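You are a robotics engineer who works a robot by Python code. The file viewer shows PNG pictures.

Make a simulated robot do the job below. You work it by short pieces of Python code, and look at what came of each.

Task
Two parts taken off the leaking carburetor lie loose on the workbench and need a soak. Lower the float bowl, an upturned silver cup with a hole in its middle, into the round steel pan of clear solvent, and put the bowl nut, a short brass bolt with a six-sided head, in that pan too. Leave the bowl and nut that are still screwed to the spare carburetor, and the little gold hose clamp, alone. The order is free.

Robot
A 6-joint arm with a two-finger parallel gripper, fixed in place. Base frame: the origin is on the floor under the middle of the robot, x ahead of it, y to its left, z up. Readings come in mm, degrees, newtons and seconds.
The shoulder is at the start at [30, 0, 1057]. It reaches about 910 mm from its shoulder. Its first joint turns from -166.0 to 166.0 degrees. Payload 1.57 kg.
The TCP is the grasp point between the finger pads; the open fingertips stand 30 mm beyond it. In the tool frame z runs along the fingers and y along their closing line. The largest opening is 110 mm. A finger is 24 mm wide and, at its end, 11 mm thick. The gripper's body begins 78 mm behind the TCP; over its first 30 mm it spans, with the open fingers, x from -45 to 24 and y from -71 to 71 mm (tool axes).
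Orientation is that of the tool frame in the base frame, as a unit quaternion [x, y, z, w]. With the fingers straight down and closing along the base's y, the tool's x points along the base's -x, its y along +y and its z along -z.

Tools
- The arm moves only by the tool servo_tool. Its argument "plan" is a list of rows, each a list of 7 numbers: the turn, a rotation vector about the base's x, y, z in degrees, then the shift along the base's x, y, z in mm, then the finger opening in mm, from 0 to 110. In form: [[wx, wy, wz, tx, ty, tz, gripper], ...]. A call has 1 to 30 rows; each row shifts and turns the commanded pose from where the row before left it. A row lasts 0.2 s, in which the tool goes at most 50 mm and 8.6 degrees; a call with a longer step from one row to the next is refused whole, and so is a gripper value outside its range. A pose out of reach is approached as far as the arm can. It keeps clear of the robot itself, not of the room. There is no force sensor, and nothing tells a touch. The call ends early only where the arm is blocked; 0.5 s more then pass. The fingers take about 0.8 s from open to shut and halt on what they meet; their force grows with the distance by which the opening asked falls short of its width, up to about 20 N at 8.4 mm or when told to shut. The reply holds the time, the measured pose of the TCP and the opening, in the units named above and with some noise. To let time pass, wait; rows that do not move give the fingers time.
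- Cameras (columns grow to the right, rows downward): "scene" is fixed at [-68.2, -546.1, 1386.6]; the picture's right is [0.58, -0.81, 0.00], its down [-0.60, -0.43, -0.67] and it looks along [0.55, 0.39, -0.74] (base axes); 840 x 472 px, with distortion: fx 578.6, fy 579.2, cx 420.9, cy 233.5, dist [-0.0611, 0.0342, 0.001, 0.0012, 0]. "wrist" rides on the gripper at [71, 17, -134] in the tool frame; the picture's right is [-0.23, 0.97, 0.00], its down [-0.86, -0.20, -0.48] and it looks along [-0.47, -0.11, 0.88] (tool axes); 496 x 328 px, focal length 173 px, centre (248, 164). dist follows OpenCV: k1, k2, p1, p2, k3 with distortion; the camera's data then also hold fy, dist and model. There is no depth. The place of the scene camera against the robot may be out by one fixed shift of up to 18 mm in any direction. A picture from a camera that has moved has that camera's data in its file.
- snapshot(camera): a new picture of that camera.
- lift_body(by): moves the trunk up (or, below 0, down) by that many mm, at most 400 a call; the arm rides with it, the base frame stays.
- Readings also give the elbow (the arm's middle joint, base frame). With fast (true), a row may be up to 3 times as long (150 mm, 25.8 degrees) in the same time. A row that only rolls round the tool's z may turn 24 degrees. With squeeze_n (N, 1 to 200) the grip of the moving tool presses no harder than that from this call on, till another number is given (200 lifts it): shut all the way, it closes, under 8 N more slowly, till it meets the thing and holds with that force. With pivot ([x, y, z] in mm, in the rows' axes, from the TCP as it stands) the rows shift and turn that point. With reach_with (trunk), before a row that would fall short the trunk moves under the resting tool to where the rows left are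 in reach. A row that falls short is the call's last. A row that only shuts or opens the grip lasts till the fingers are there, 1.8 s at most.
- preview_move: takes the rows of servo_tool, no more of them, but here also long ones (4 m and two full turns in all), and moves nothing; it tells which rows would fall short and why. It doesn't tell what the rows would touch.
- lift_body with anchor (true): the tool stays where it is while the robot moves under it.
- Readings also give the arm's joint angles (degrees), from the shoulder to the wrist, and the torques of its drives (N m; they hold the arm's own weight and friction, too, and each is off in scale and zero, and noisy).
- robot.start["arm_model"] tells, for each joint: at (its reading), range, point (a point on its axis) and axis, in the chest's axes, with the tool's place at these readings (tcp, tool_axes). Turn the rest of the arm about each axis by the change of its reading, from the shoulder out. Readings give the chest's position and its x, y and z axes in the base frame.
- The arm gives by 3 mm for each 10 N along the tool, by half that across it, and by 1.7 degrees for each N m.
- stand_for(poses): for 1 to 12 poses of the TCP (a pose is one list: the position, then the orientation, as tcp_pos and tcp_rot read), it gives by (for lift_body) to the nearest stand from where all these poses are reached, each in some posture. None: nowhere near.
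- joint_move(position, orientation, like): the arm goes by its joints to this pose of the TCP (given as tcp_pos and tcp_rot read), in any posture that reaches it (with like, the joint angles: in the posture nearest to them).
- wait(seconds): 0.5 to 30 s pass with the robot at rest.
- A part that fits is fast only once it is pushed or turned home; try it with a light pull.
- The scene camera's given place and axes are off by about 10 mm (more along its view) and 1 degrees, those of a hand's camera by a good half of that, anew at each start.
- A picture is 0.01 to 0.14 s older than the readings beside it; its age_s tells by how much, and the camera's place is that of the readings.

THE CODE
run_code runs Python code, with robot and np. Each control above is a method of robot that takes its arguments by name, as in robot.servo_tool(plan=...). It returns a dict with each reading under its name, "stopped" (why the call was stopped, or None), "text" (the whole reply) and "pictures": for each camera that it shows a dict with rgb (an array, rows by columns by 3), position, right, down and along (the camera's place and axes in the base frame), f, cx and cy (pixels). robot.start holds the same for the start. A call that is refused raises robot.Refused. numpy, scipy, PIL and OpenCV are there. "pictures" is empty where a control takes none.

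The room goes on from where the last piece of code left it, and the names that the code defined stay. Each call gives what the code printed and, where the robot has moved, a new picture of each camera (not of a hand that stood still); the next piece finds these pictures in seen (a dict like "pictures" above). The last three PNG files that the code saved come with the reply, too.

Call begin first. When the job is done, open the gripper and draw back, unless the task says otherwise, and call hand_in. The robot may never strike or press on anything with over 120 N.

Request:
begin()

```text
The code runs in /workdir/runs/start0.
t: 0.0
tcp_pos: [517.5, -162.8, 962.4]
tcp_rot: [0.0, 1.0, 0.0, 0.0]
grip_width: 110.0
joint angles: [18.5, 33.1, 0.0, 85.4, -20.1, 72.4, -38.6]
joint torques: [1.3, -19.15, -0.43, -8.04, 0.2, -0.38, 0.03]
elbow: [237.3, -69.4, 1324.8]
trunk travel left (down, up): [-50.0, 540.0]
chest position: [0.4, -0.6, 1057.5]
chest axes: [[1.0, 0.0, 0.0], [0.0, 1.0, 0.0], [0.0, 0.0, 1.0]]
at 0 s; pictures: scene, wrist
```

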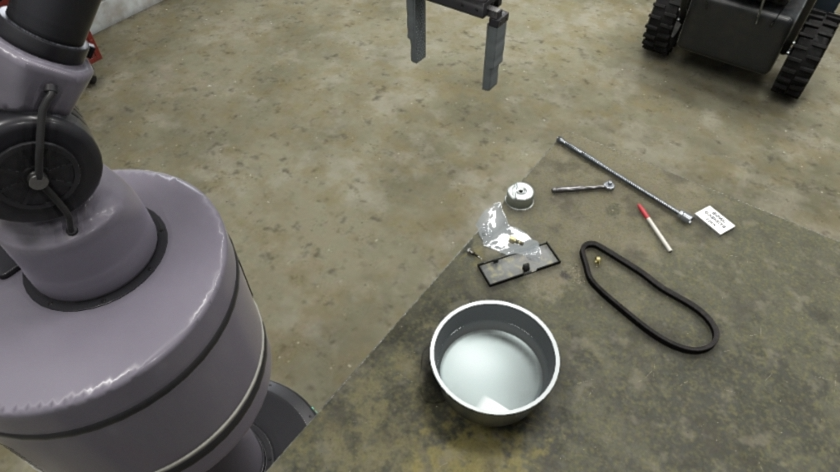

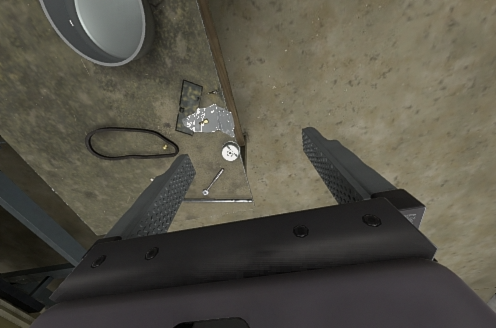

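```python
import cv2, numpy as np
from PIL import Image
s=robot.start
print({k:v for k,v in s.items() if k not in('pictures','text')})
for n,p in s['pictures'].items():
    print(n,{k:v for k,v in p.items() if k!='rgb'})
def crop(p,box,sc,name):
    im=Image.fromarray(p['rgb']).crop(box)
    im=im.resize((int(im.width*sc),int(im.height*sc)),Image.BICUBIC); im.save(name)
crop(s['pictures']['scene'],(440,120,760,370),4,'a.png')
crop(s['pictures']['wrist'],(70,60,270,220),5,'b.png')
```

```text
{'stopped': None, 't': 0.0, 'tcp_pos': [517.5, -162.8, 962.4], 'tcp_rot': [0.0, 1.0, 0.0, 0.0], 'grip_width': 110.0, 'joint angles': [18.5, 33.1, 0.0, 85.4, -20.1, 72.4, -38.6], 'joint torques': [1.3, -19.15, -0.43, -8.04, 0.2, -0.38, 0.03], 'elbow': [237.3, -69.4, 1324.8], 'trunk travel left (down, up)': [-50.0, 540.0], 'chest position': [0.4, -0.6, 1057.5], 'chest axes': [[1.0, 0.0, 0.0], [0.0, 1.0, 0.0], [0.0, 0.0, 1.0]], 'arm_model': {'at': [18.47, 33.07, 0.0, 85.4, -20.11, 72.41, -38.58], 'range': [[-164.0, 164.0], [-84.0, 118.0], [0.0, 0.0], [2.0, 147.0], [-164.0, 164.0], [-164.0, 164.0], [-172.0, 172.0]], 'point': [[30.0, 0.0, -161.9], [30.0, 0.0, 0.0], [83.3, -17.8, 86.3], [236.7, -69.0, 267.7], [337.7, -102.8, 251.4], [517.3, -162.8, 148.8], [517.3, -162.8, 78.8]], 'axis': [[0.0, 0.0, -1.0], [0.3168, 0.9485, 0.0], [0.0, 0.0, 0.0], [0.3168, 0.9485, 0.0], [0.8338, -0.2785, -0.4767], [0.54, 0.6769, -0.5001], [0.0, 0.0, -1.0]], 'slides': [False, False, False, False, False, False, False], 'tcp': [517.3, -162.8, -94.2], 'tool_axes': [[-1.0, 0.0001, 0.0], [0.0001, 1.0, 0.0], [0.0, 0.0, -1.0]]}}
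scene {'position': array([ -68.2, -546.1, 1386.6]), 'right': array([ 0.5809, -0.814 ,  0.    ]), 'down': array([-0.6042, -0.4312, -0.6701]), 'along': array([ 0.5454,  0.3893, -0.7423]), 'f': 578.6, 'cx': 420.9, 'cy': 233.5, 'fy': 579.2, 'dist': array([-0.0611,  0.0342,  0.001 ,  0.0012,  0.    ]), 'model': 'radial', 'age_s': 0.093}
wrist {'position': array([ 446.3, -146.1, 1095.8]), 'right': array([2.277e-01, 9.737e-01, 4.000e-04]), 'down': array([ 0.8554, -0.2002,  0.4777]), 'along': array([ 0.4652, -0.1084, -0.8786]), 'f': 172.8, 'cx': 248.0, 'cy': 164.0, 'age_s': 0.028}
at 0 s; pictures: a.png, b.png
```

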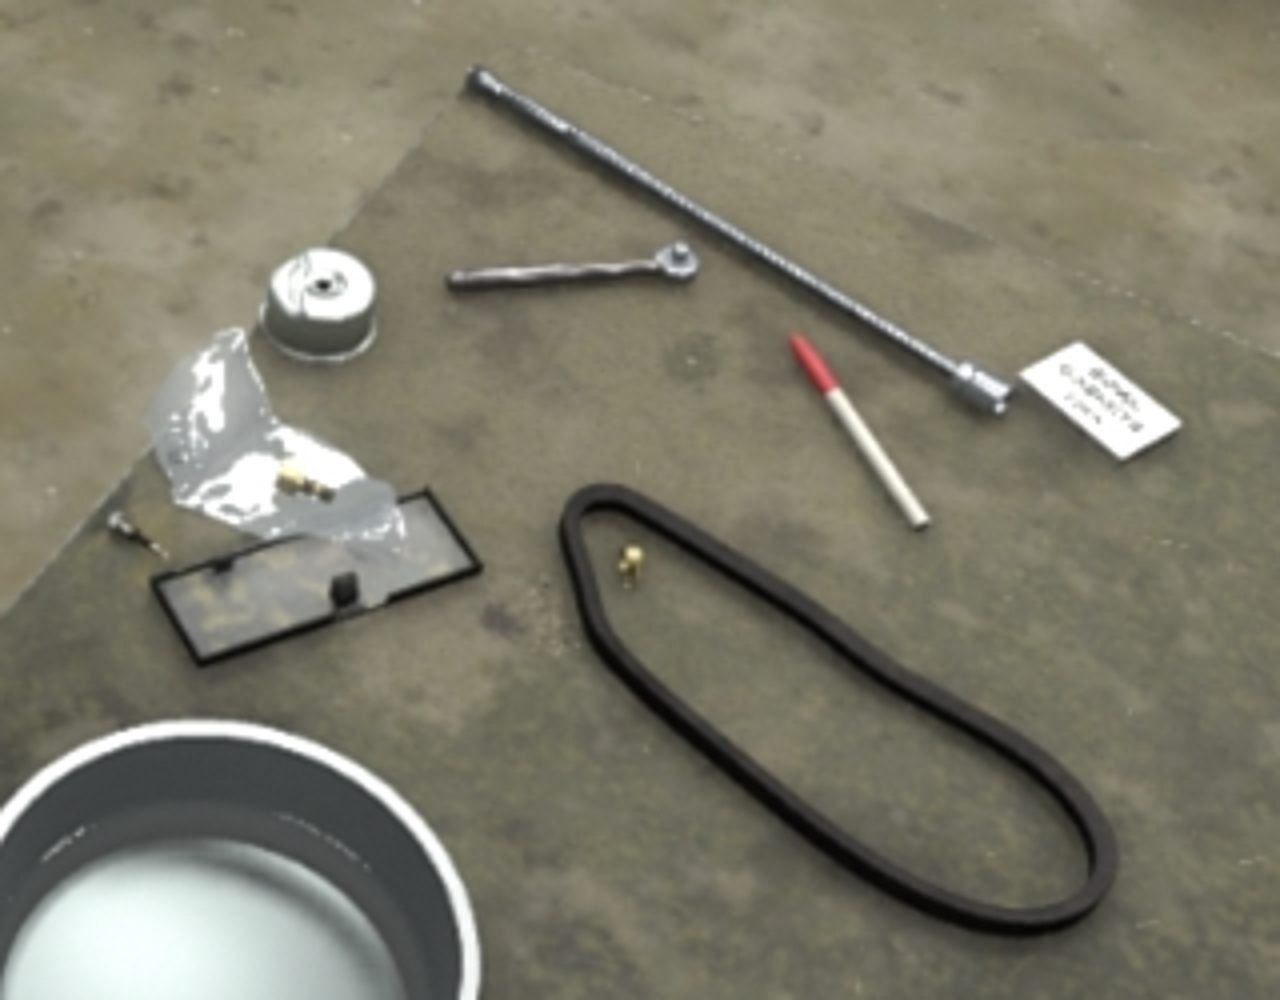

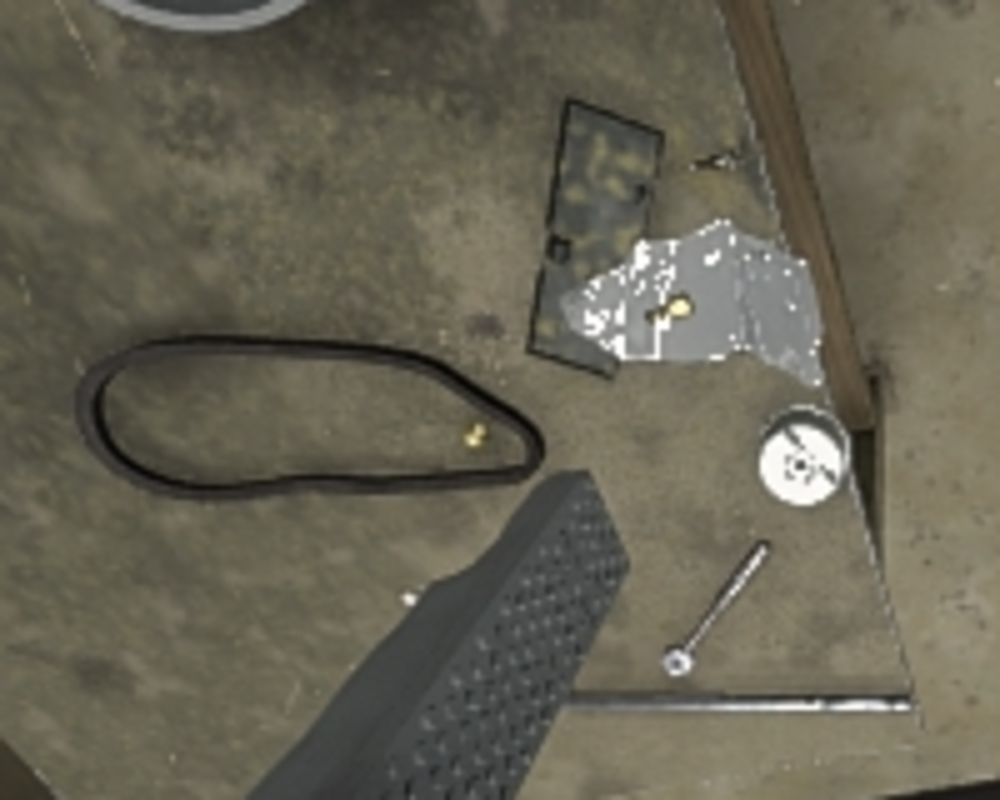

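```python
from scipy.spatial.transform import Rotation as R
def ray(p,u,v):
    if 'dist' in p and p.get('dist') is not None:
        K=np.array([[p['f'],0,p['cx']],[0,p.get('fy',p['f']),p['cy']],[0,0,1.]])
        x,y=cv2.undistortPoints(np.array([[[u,v]]],float),K,np.array(p['dist'],float))[0,0]
    else:
        x,y=(u-p['cx'])/p['f'],(v-p['cy'])/p['f']
    d=x*np.array(p['right'])+y*np.array(p['down'])+np.array(p['along'])
    return np.array(p['position'],float),d/np.linalg.norm(d)
def tri(*obs):
    A=np.zeros((3,3));b=np.zeros(3);rs=[]
    for p,u,v in obs:
        o,d=ray(p,u,v);M=np.eye(3)-np.outer(d,d);A+=M;b+=M@o;rs.append((o,M))
    X=np.linalg.solve(A,b)
    return X.round(1),[round(float(np.linalg.norm(M@(X-o))),1) for o,M in rs]
def onz(p,u,v,z):
    o,d=ray(p,u,v);return (o+d*(z-o[2])/d[2]).round(1)
def proj(p,X):
    q=np.array(X,float)-p['position'];c=np.array([q@p['right'],q@p['down'],q@p['along']])
    if p.get('dist') is not None:
        K=np.array([[p['f'],0,p['cx']],[0,p.get('fy',p['f']),p['cy']],[0,0,1.]])
        return cv2.projectPoints(c[None],np.zeros(3),np.zeros(3),K,np.array(p['dist'],float))[0][0,0]
    return np.array([p['cx']+p['f']*c[0]/c[2],p['cy']+p['f']*c[1]/c[2]])
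S0=s['pictures']['scene'];W0=s['pictures']['wrist']
def sa(x,y):return (S0,440+x/4-.5,120+y/4-.5)
def wb(x,y):return (W0,70+x/5-.5,60+y/5-.5)
for n,a,b in [('bowlhole',(325,286),(801,466)),('nut',(292,477),(680,307)),('clamp',(631,560),(475,435)),('ratchet',(678,260),(678,662)),('ratchet end',(450,282),(766,545)),('c1',(201,663),(569,100)),('c2',(155,578),(663,133)),('c3',(481,568),(530,350)),('c4',(428,490),(612,377)),('screw',(120,522),(728,160))]:
    print(n,tri(sa(*a),wb(*b)))
```

```text
bowlhole (array([ 639. , -248.5,  663.8]), [11.7, 11.7])
nut (array([ 541.9, -287.7,  651.2]), [11.5, 11.5])
clamp (array([ 585.2, -425.6,  647.6]), [11.1, 11.1])
ratchet (array([ 766.6, -369.8,  645.3]), [12.0, 12.0])
ratchet end (array([ 693.8, -287.7,  644.2]), [11.5, 11.5])
c1 (array([ 438. , -305.5,  649.4]), [11.1, 11.1])
c2 (array([ 461.8, -267.9,  652. ]), [12.1, 12.1])
c3 (array([ 546.7, -375.4,  646.4]), [11.4, 11.4])
c4 (array([ 571. , -337.9,  647.6]), [11.7, 11.7])
screw (array([ 479.4, -241. ,  652.5]), [11.2, 11.2])
at 0 s; pictures: none, as the robot has not moved
```

```python
cur={'p':np.array(s['tcp_pos'],float),'R':R.from_quat(s['tcp_rot']),'g':110.0}
DOWN=R.from_quat([0,1,0,0])
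def yawR(a):return R.from_euler('z',a,degrees=True)*DOWN
def rows_to(p,Rt,g,step,astep):
    dp=np.array(p,float)-cur['p'];rv=(Rt*cur['R'].inv()).as_rotvec(degrees=True)
    n=max(1,int(np.ceil(max(np.linalg.norm(dp)/step,np.linalg.norm(rv)/astep))))
    return [list(rv/n)+list(dp/n)+[g] for _ in range(n)]
def go(p=None,Rt=None,g=None,step=30,astep=6,quiet=False,**kw):
    p=cur['p'] if p is None else np.array(p,float);Rt=cur['R'] if Rt is None else Rt;g=cur['g'] if g is None else g
    rows=rows_to(p,Rt,g,step,astep)
    rows=[[float(x) for x in r] for r in rows]
    for i in range(0,len(rows),30):
        r=robot.servo_tool(plan=rows[i:i+30],**kw)
        if r['stopped']: 
            print('STOPPED',r['text']);cur['p']=np.array(r['tcp_pos'],float);cur['R']=R.from_quat(r['tcp_rot']);cur['g']=g
            return r
    cur['p']=np.array(p,float);cur['R']=Rt;cur['g']=g
    if not quiet: print('t',r['t'],'pos',r['tcp_pos'],'cmd',cur['p'].round(1),'roterr',(R.from_quat(r['tcp_rot'])*Rt.inv()).as_rotvec(degrees=True).round(1),'grip',r['grip_width'],'q',r['joint angles'],'tq',r['joint torques'])
    return r
def snap(c='wrist'):
    return robot.snapshot(camera=c)['pictures'][c]
def save(p,name,sc=2.5,box=None):
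    crop(p,box or (0,0,p['rgb'].shape[1],p['rgb'].shape[0]),sc,name)
r=go([500,-380,962])
print(r['text'],r['pictures'].keys())
W1=snap();save(W1,'a.png')
```

```text
t 2.2 pos [499.1, -380.9, 961.3] cmd [ 500. -380.  962.] roterr [0.1 0.  0. ] grip 110.0 q [39.1, 50.5, 0.0, 53.8, -26.7, 90.3, -65.8] tq [1.41, -23.24, -0.46, -8.54, 0.23, -0.37, 0.04]
t: 2.2
tcp_pos: [499.1, -380.9, 961.3]
tcp_rot: [0.0, 1.0, 0.001, 0.0]
grip_width: 110.0
joint angles: [39.1, 50.5, 0.0, 53.8, -26.7, 90.3, -65.8]
joint torques: [1.41, -23.24, -0.46, -8.54, 0.23, -0.37, 0.04]
elbow: [255.5, -179.5, 1246.2]
joints allow a turn about the tool's z of: [230.0, -100.0]
trunk travel left (down, up): [-50.0, 540.0]
chest position: [0.4, -0.7, 1057.5]
chest axes: [[1.0, 0.0, 0.0], [0.0, 1.0, 0.0001], [0.0, -0.0001, 1.0]] dict_keys([])
at 2 s; pictures: scene, wrist, a.png
```

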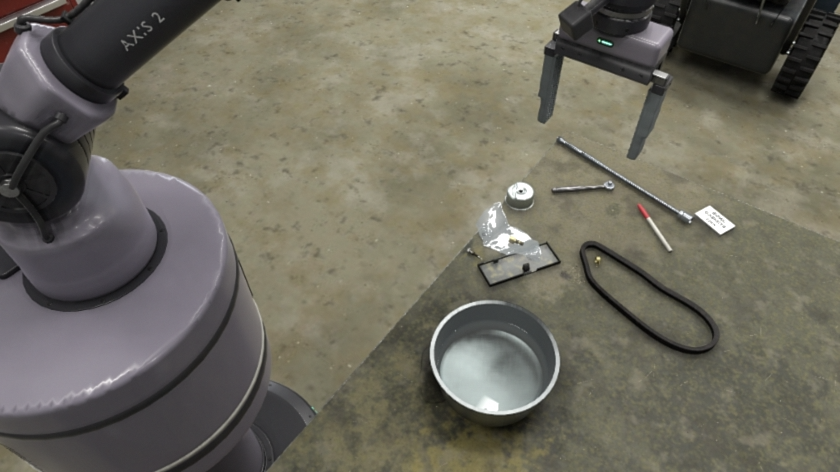

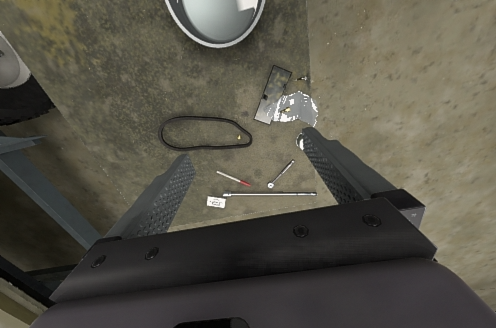

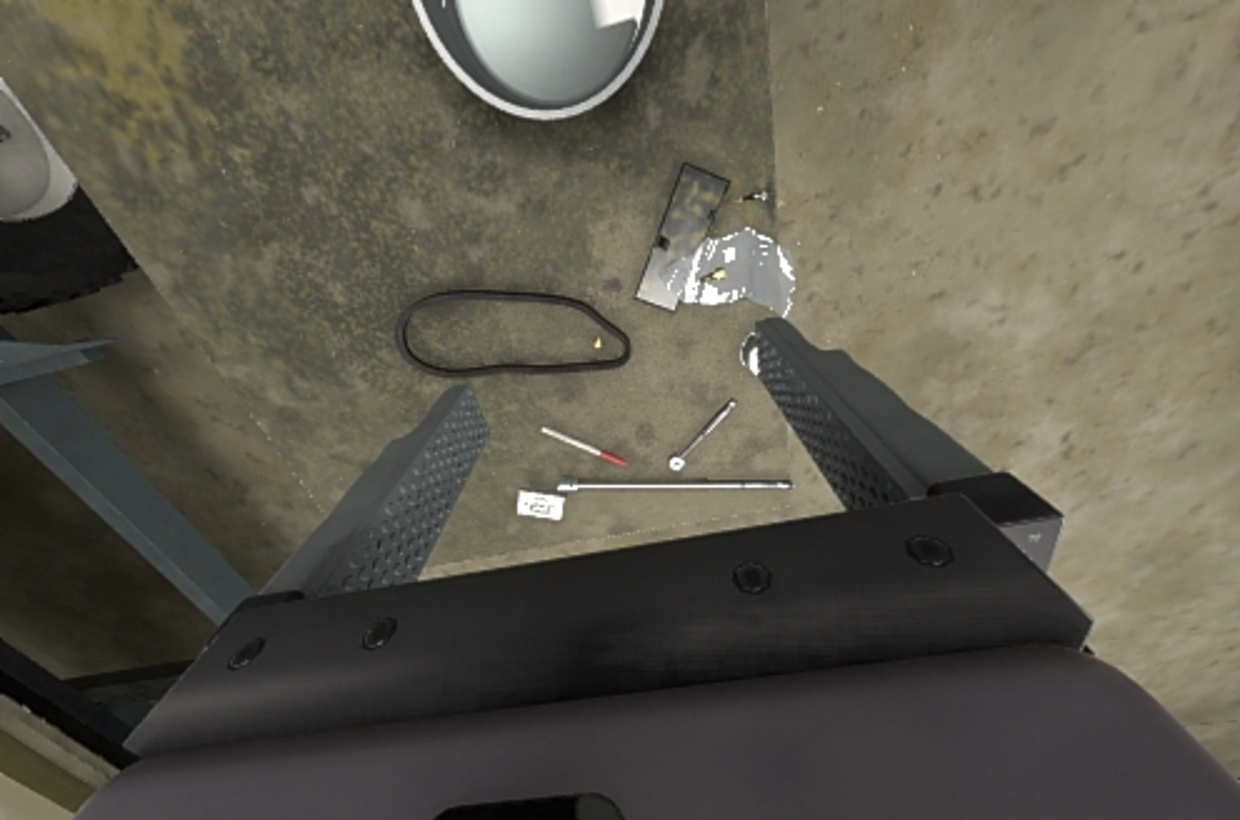

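```python
r=go([300,-420,962])
W2=snap();save(W2,'a.png')
```

```text
t 4.1 pos [300.3, -418.9, 961.3] cmd [ 300. -420.  962.] roterr [-0.1 -0.2  0. ] grip 110.0 q [57.3, 30.7, 0.0, 89.7, -19.1, 69.9, -76.7] tq [1.15, -18.28, -0.46, -8.16, 0.17, -0.37, 0.01]
at 4 s; pictures: scene, wrist, a.png
```

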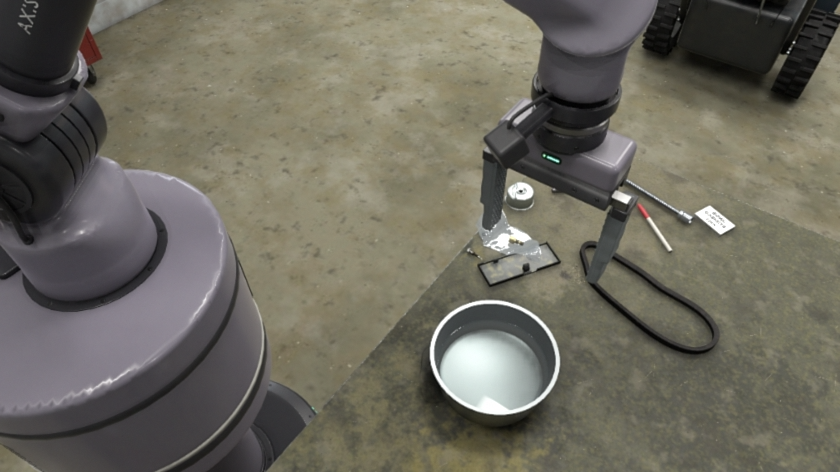

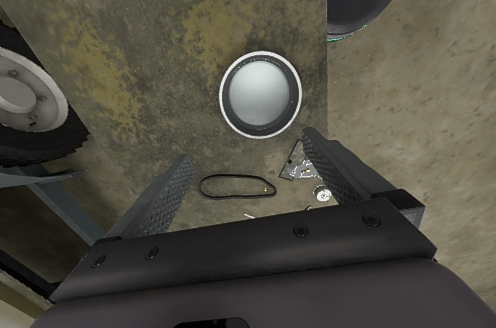

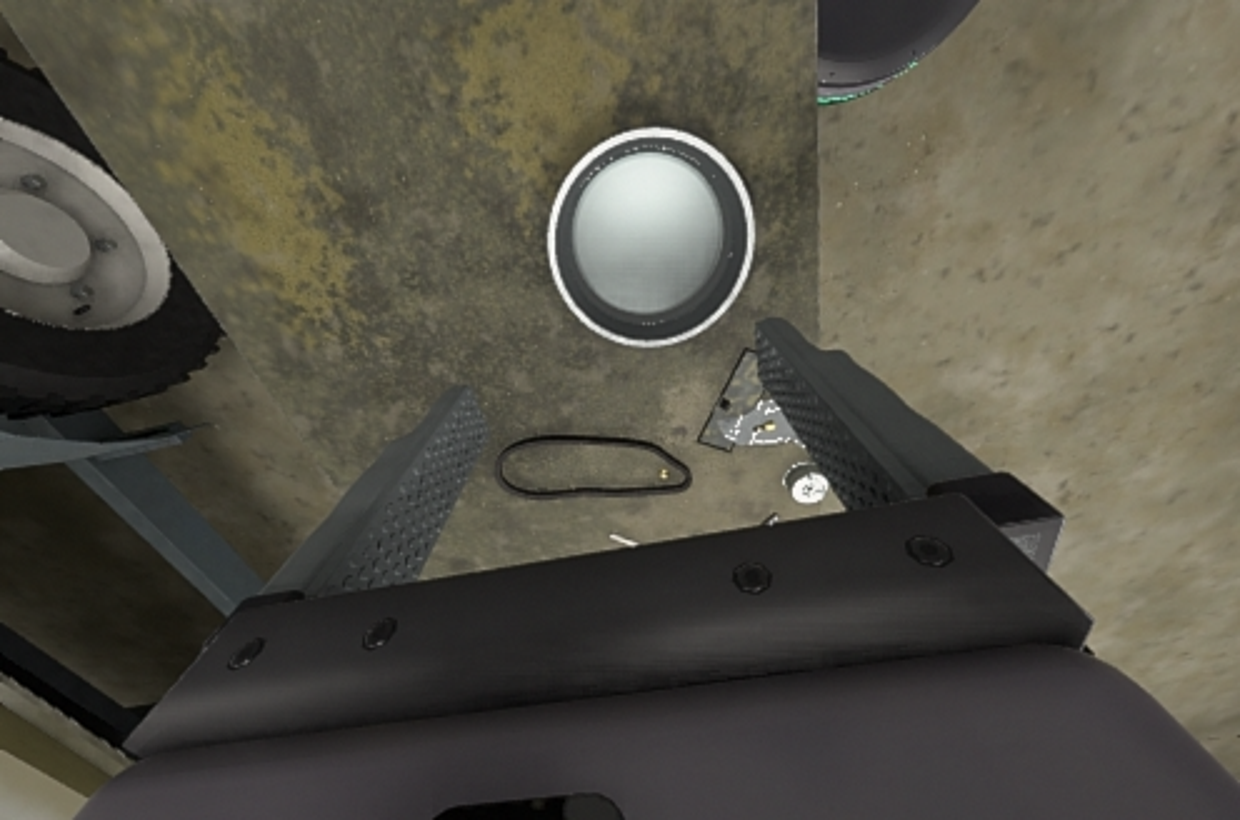

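```python
r=go([540,-340,900]);r=go([540,-320,770])
W3=snap();save(W3,'a.png')
r=go([590,-425,730])
W4=snap();save(W4,'b.png')
```

```text
t 6.2 pos [540.7, -338.7, 900.6] cmd [ 540. -340.  900.] roterr [ 0.   0.2 -0.1] grip 110.0 q [33.5, 55.7, 0.0, 54.8, -23.9, 82.7, -57.2] tq [0.89, -23.21, -0.47, -8.25, 0.2, -0.29, 0.0]
t 7.7 pos [539.2, -320.0, 768.8] cmd [ 540. -320.  770.] roterr [0. 0. 0.] grip 110.0 q [32.2, 64.5, 0.0, 62.3, -16.9, 62.5, -49.0] tq [1.49, -24.37, -0.56, -7.61, 0.26, -0.4, 0.0]
t 8.9 pos [568.8, -382.2, 747.4] cmd [ 590. -425.  730.] roterr [0. 0. 0.] grip 110.0 q [35.4, 88.9, 0.0, 14.0, -27.4, 92.1, -62.8] tq [1.24, -26.69, -0.46, -8.58, 0.21, -0.43, -0.02]
at 9 s; pictures: scene, wrist, a.png, b.png
```

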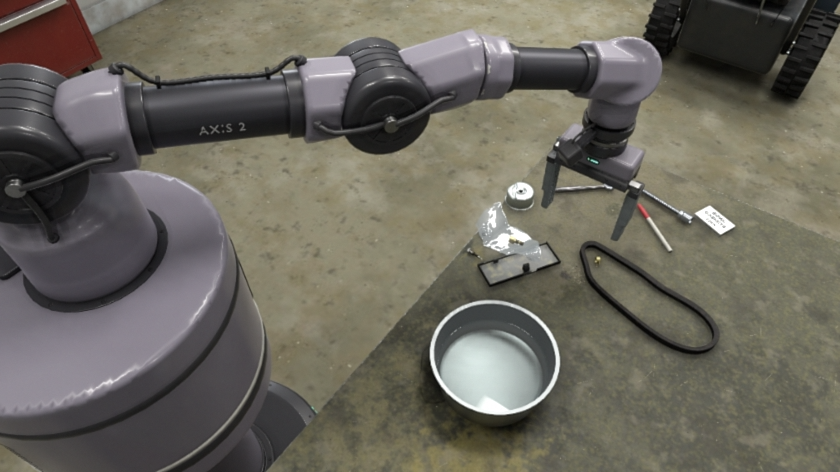

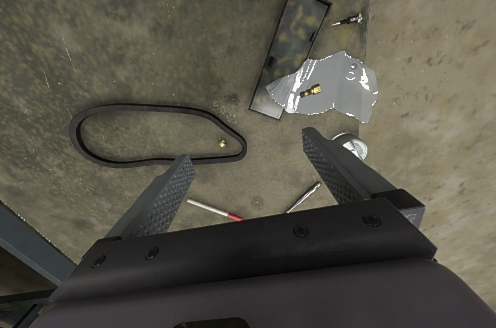

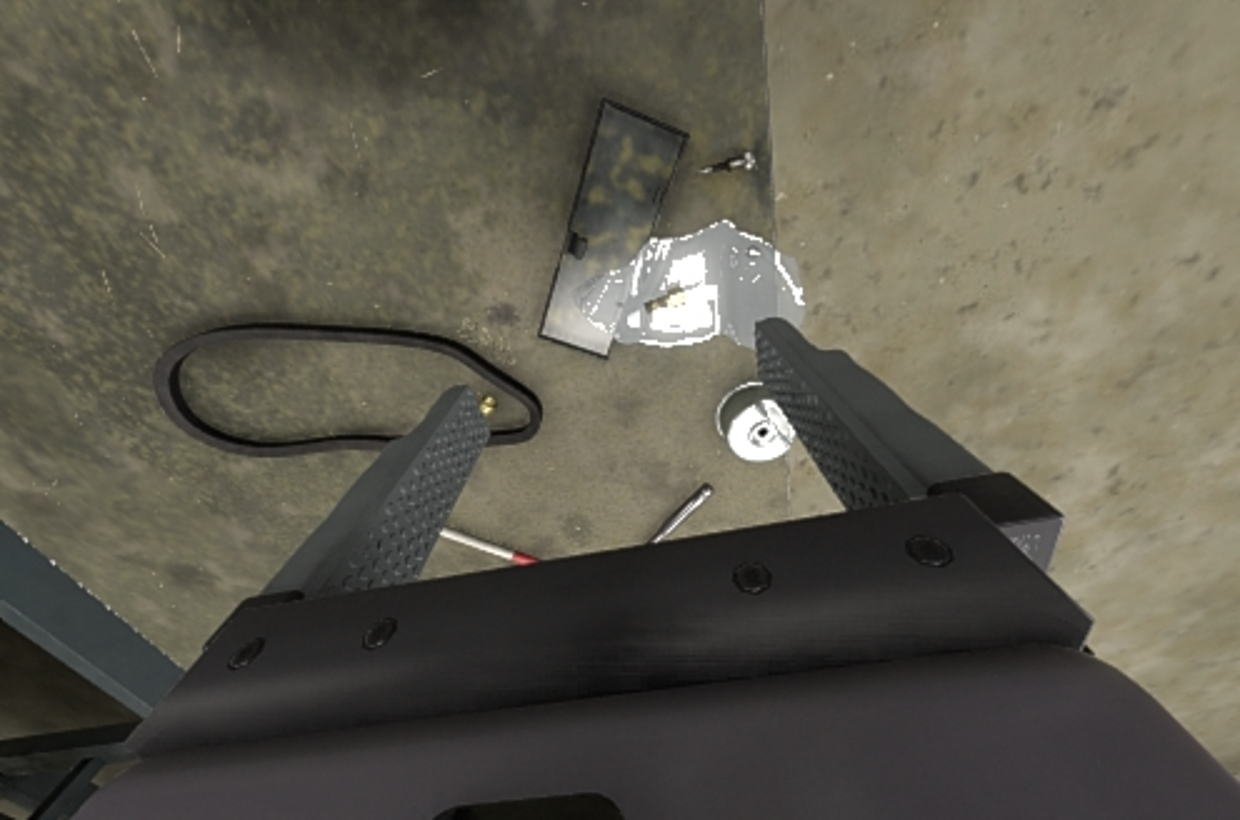

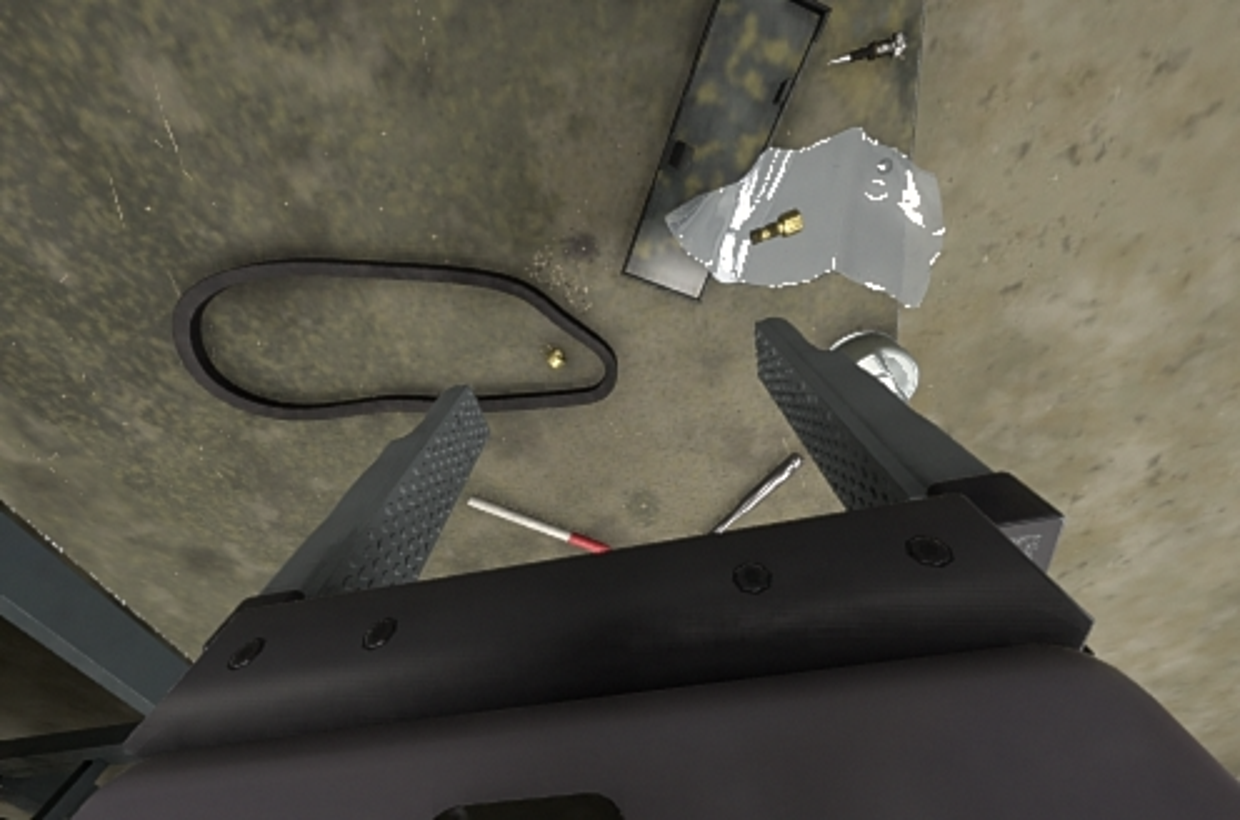

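```python
print(r['text']);print(r['stopped'])
cur['p']=np.array(r['tcp_pos'],float)
save(W4,'a.png',8,(255,40,385,130))
save(W4,'b.png',12,(195,120,255,165))
def w(p,x,y,sc=2.5):return (p,x/sc-.5,y/sc-.5)
F={'clamp':[wb(475,435),w(W1,598,343),w(W2,664,474),w(W3,488,405),w(W4,556,358)],
'nuthead':[wb(680,307),w(W1,719,273),w(W2,769,426),w(W3,676,298),w(W4,791,222)],
'c3':[wb(530,350),w(W1,636,297),w(W2,698,439),w(W3,540,335),w(W4,623,272)],
'c4':[wb(612,377),w(W1,675,310),w(W2,730,451),w(W3,607,357),w(W4,700,298)],
'c1':[wb(569,100),w(W1,684,163),w(W2,745,348),w(W3,604,99)],
'hole':[wb(801,466),w(W2,809,488),w(W3,763,432)],
'ratend':[wb(766,545),w(W1,733,403),w(W3,709,488),w(W4,798,458)],
'pentip':[w(W1,543,430),w(W2,611,537),w(W4,469,501)]}
for k,v in F.items():print(k,tri(*v))
```

```text
t: 8.9
tcp_pos: [568.8, -382.2, 747.4]
tcp_rot: [0.0, 1.0, 0.0, 0.0]
grip_width: 110.0
joint angles: [35.4, 88.9, 0.0, 14.0, -27.4, 92.1, -62.8]
joint torques: [1.24, -26.69, -0.46, -8.58, 0.21, -0.43, -0.02]
elbow: [313.9, -199.4, 1024.4]
out of reach, approached as far as the arm can: row 4 (row 4: the arm is stretched; short by 24.0 mm and 0.0 degrees)
joints allow a turn about the tool's z of: [230.0, -110.0]
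trunk travel left (down, up): [-50.0, 540.0]
chest position: [0.3, -0.5, 1056.6]
chest axes: [[1.0, 0.0, -0.0003], [0.0, 1.0, 0.0001], [0.0003, -0.0001, 1.0]]
None
clamp (array([ 582.9, -425.8,  633.2]), [2.5, 0.5, 0.4, 1.8, 1.5])
nuthead (array([ 538.5, -284.4,  634.2]), [1.6, 1.5, 1.1, 1.8, 1.4])
c3 (array([ 543.5, -374.6,  628.1]), [1.8, 1.2, 1.9, 2.3, 1.7])
c4 (array([ 567.4, -335.6,  631.4]), [1.4, 1.7, 0.7, 2.0, 1.4])
c1 (array([ 431.1, -303.6,  628.6]), [0.9, 0.2, 0.4, 0.7])
hole (array([ 636.8, -243.7,  649.7]), [1.5, 1.4, 2.7])
ratend (array([ 693. , -284.8,  631.8]), [3.2, 1.5, 1.5, 1.3])
pentip (array([ 676.3, -521.2,  633.9]), [0.4, 0.2, 0.3])
at 9 s; pictures: a.png, b.png
```

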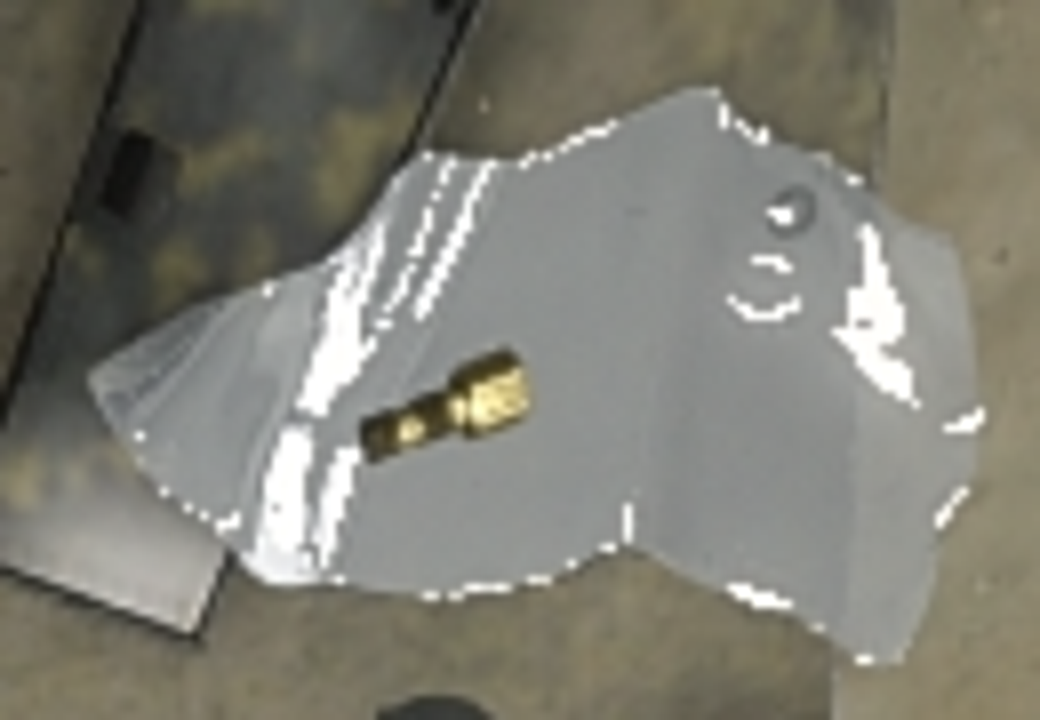

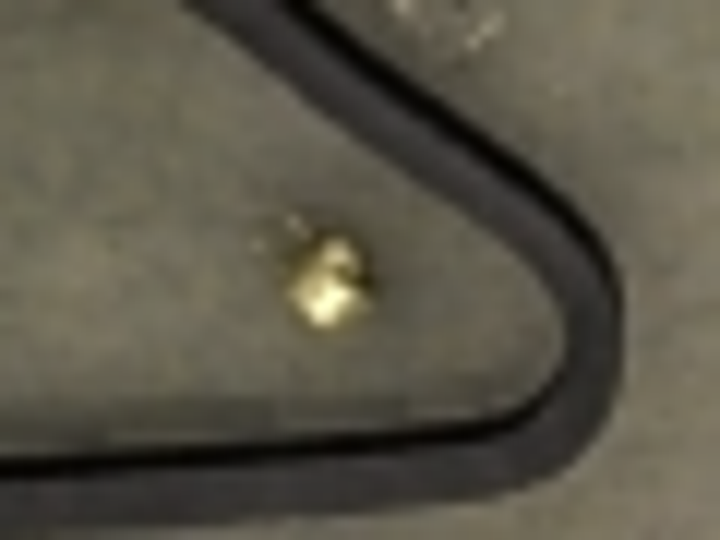

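```python
_go=go
def go(*a,**k):
    r=_go(*a,**k)
    if 'out of reach' in r['text'] or 'short' in r['text']:
        print('SHORT',r['text']);cur['p']=np.array(r['tcp_pos'],float);cur['R']=R.from_quat(r['tcp_rot'])
    return r
r=go([520,-340,830])
r=robot.lift_body(by=-50);print(r['text'])
cur['p']=np.array(r['tcp_pos'],float)
V=[W0,W1,W2,W3,W4]
def view(p,Rt):
    r=go(p,Rt);robot.wait(seconds=0.5);P=snap();V.append(P);return P
view([520,-330,760],yawR(-45))
view([520,-330,760],yawR(-90))
view([520,-330,760],yawR(0))
view([520,-330,760],yawR(45))
view([520,-330,760],yawR(90))
Image.fromarray(np.vstack([np.hstack([V[5]['rgb'],V[6]['rgb']]),np.hstack([V[8]['rgb'],V[9]['rgb']])])).resize((1488,984),Image.BICUBIC).save('a.png')
```

```text
t 10.3 pos [520.2, -340.3, 828.8] cmd [ 520. -340.  830.] roterr [ 0.  -0.2  0. ] grip 110.0 q [34.7, 57.3, 0.0, 64.8, -18.5, 67.7, -53.2] tq [1.01, -24.02, -0.74, -8.02, 0.15, -0.46, -0.03]
t: 11.6
tcp_pos: [521.2, -340.8, 780.0]
tcp_rot: [0.0, 1.0, 0.0, 0.001]
grip_width: 110.0
joint angles: [34.7, 57.6, 0.0, 64.5, -18.6, 68.0, -53.3]
joint torques: [1.4, -22.96, -0.61, -8.13, 0.22, -0.4, 0.01]
elbow: [281.9, -179.1, 1162.4]
trunk travel left (down, up): [0.0, 590.0]
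chest position: [-0.3, -1.4, 1007.5]
chest axes: [[1.0, 0.0, -0.0001], [0.0, 1.0, 0.0001], [0.0001, -0.0001, 1.0]]
t 13.7 pos [520.5, -328.0, 759.7] cmd [ 520. -330.  760.] roterr [ 0.1 -0.  -0.5] grip 110.0 q [33.9, 58.2, 0.0, 67.5, -17.0, 63.7, -6.0] tq [1.16, -23.76, -0.27, -7.72, 0.21, -0.44, -0.06]
t 16.1 pos [520.5, -328.0, 760.0] cmd [ 520. -330.  760.] roterr [ 0.2 -0.2 -0.2] grip 110.0 q [33.9, 58.1, 0.0, 67.5, -17.1, 63.7, 38.9] tq [1.32, -23.94, -0.5, -7.52, 0.23, -0.43, -0.01]
t 19.9 pos [520.6, -328.3, 759.4] cmd [ 520. -330.  760.] roterr [0.1 0.  0. ] grip 110.0 q [33.9, 58.3, 0.0, 67.3, -17.1, 63.9, -51.3] tq [1.13, -23.23, -0.19, -8.01, 0.15, -0.36, 0.0]
t 22.4 pos [518.6, -328.4, 757.8] cmd [ 520. -330.  760.] roterr [ 0.  -0.1 -0.1] grip 110.0 q [33.9, 58.1, 0.0, 67.6, -17.0, 63.4, -96.2] tq [1.55, -23.21, -0.32, -7.84, 0.1, -0.35, -0.02]
t 24.8 pos [519.2, -327.4, 758.6] cmd [ 520. -330.  760.] roterr [ 0.2 -0.   0.2] grip 110.0 q [33.9, 58.2, 0.0, 67.2, -17.3, 64.0, -141.5] tq [1.28, -23.53, -0.39, -7.78, 0.22, -0.42, -0.02]
at 25 s; pictures: scene, wrist, a.png
```

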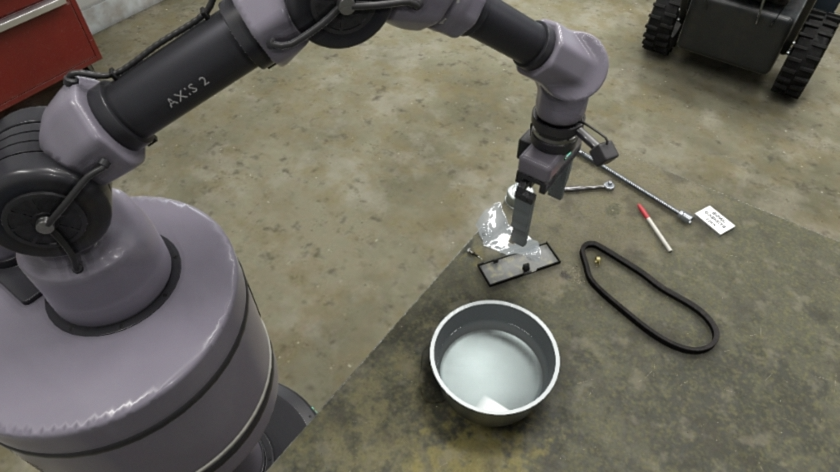

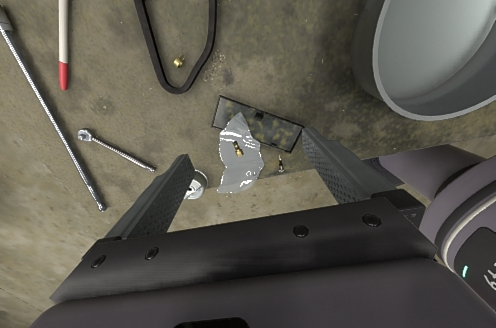

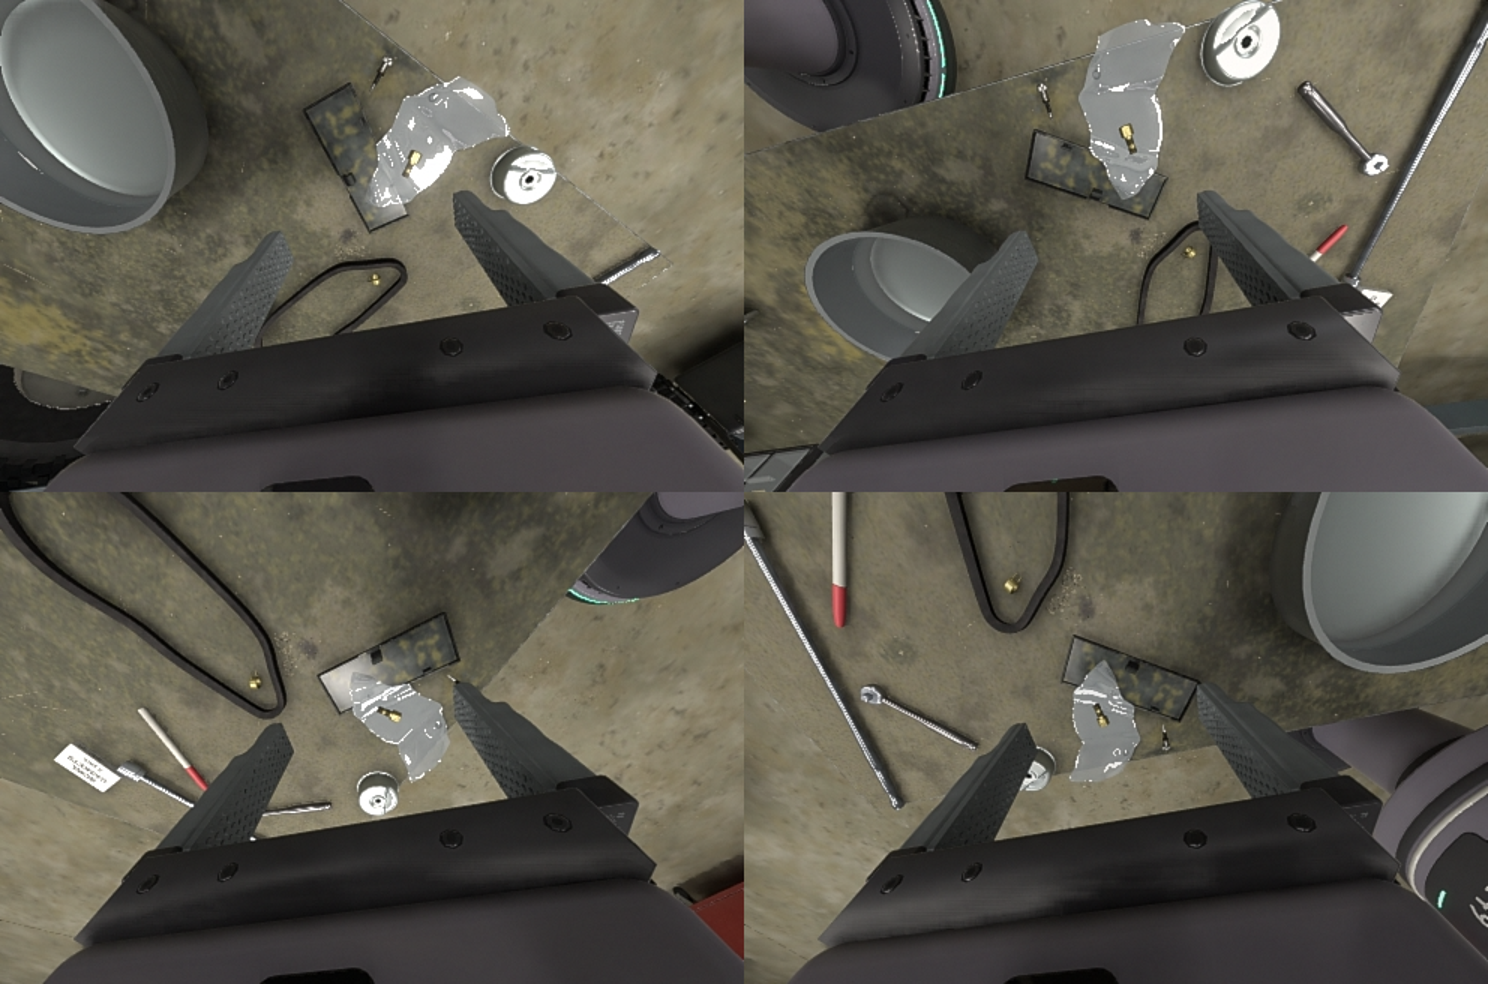

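```python
def tiltR(rx,ry,yaw=0):return R.from_rotvec([rx,ry,0],degrees=True)*yawR(yaw)
view([540,-330,740],tiltR(0,-30,0))
view([540,-330,740],tiltR(25,-10,0))
view([520,-330,740],tiltR(-25,-10,0))
view([480,-330,750],tiltR(0,20,0))
view([560,-290,730],tiltR(0,0,0))
Image.fromarray(np.vstack([np.hstack([V[10]['rgb'],V[11]['rgb']]),np.hstack([V[12]['rgb'],V[13]['rgb']])])).resize((1488,984),Image.BICUBIC).save('a.png')
```

```text
t 29.0 pos [538.7, -329.3, 740.1] cmd [ 540. -330.  740.] roterr [ 0.  -0.  -0.1] grip 110.0 q [40.4, 52.6, 0.0, 91.9, 52.6, 25.7, -99.9] tq [1.57, -21.17, -0.56, -6.67, 0.45, -0.35, -0.03]
t 31.2 pos [538.4, -328.7, 738.8] cmd [ 540. -330.  740.] roterr [ 0.1  0.1 -0.3] grip 110.0 q [42.7, 73.0, 0.0, 45.1, 0.5, 88.0, -78.2] tq [1.56, -25.47, -0.43, -7.81, 0.67, 0.02, -0.07]
t 33.9 pos [519.3, -327.0, 738.8] cmd [ 520. -330.  740.] roterr [ 0.1 -0.3  0.2] grip 110.0 q [26.8, 51.0, 0.0, 94.1, -58.5, 25.3, 13.5] tq [0.54, -20.81, -0.4, -7.05, -0.09, -0.44, -0.01]
t 36.2 pos [480.4, -329.5, 749.8] cmd [ 480. -330.  750.] roterr [-0.1 -0.3  0. ] grip 110.0 q [31.7, 67.6, 0.0, 52.1, -38.0, 92.3, -55.3] tq [1.6, -24.74, -0.36, -7.82, -0.11, -0.18, 0.0]
t 37.9 pos [558.7, -289.8, 730.7] cmd [ 560. -290.  730.] roterr [-0.1  0.   0. ] grip 110.0 q [28.7, 63.7, 0.0, 61.8, -17.4, 63.9, -46.0] tq [1.46, -23.95, -0.1, -7.86, 0.1, -0.27, -0.03]
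at 38 s; pictures: scene, wrist, a.png
```

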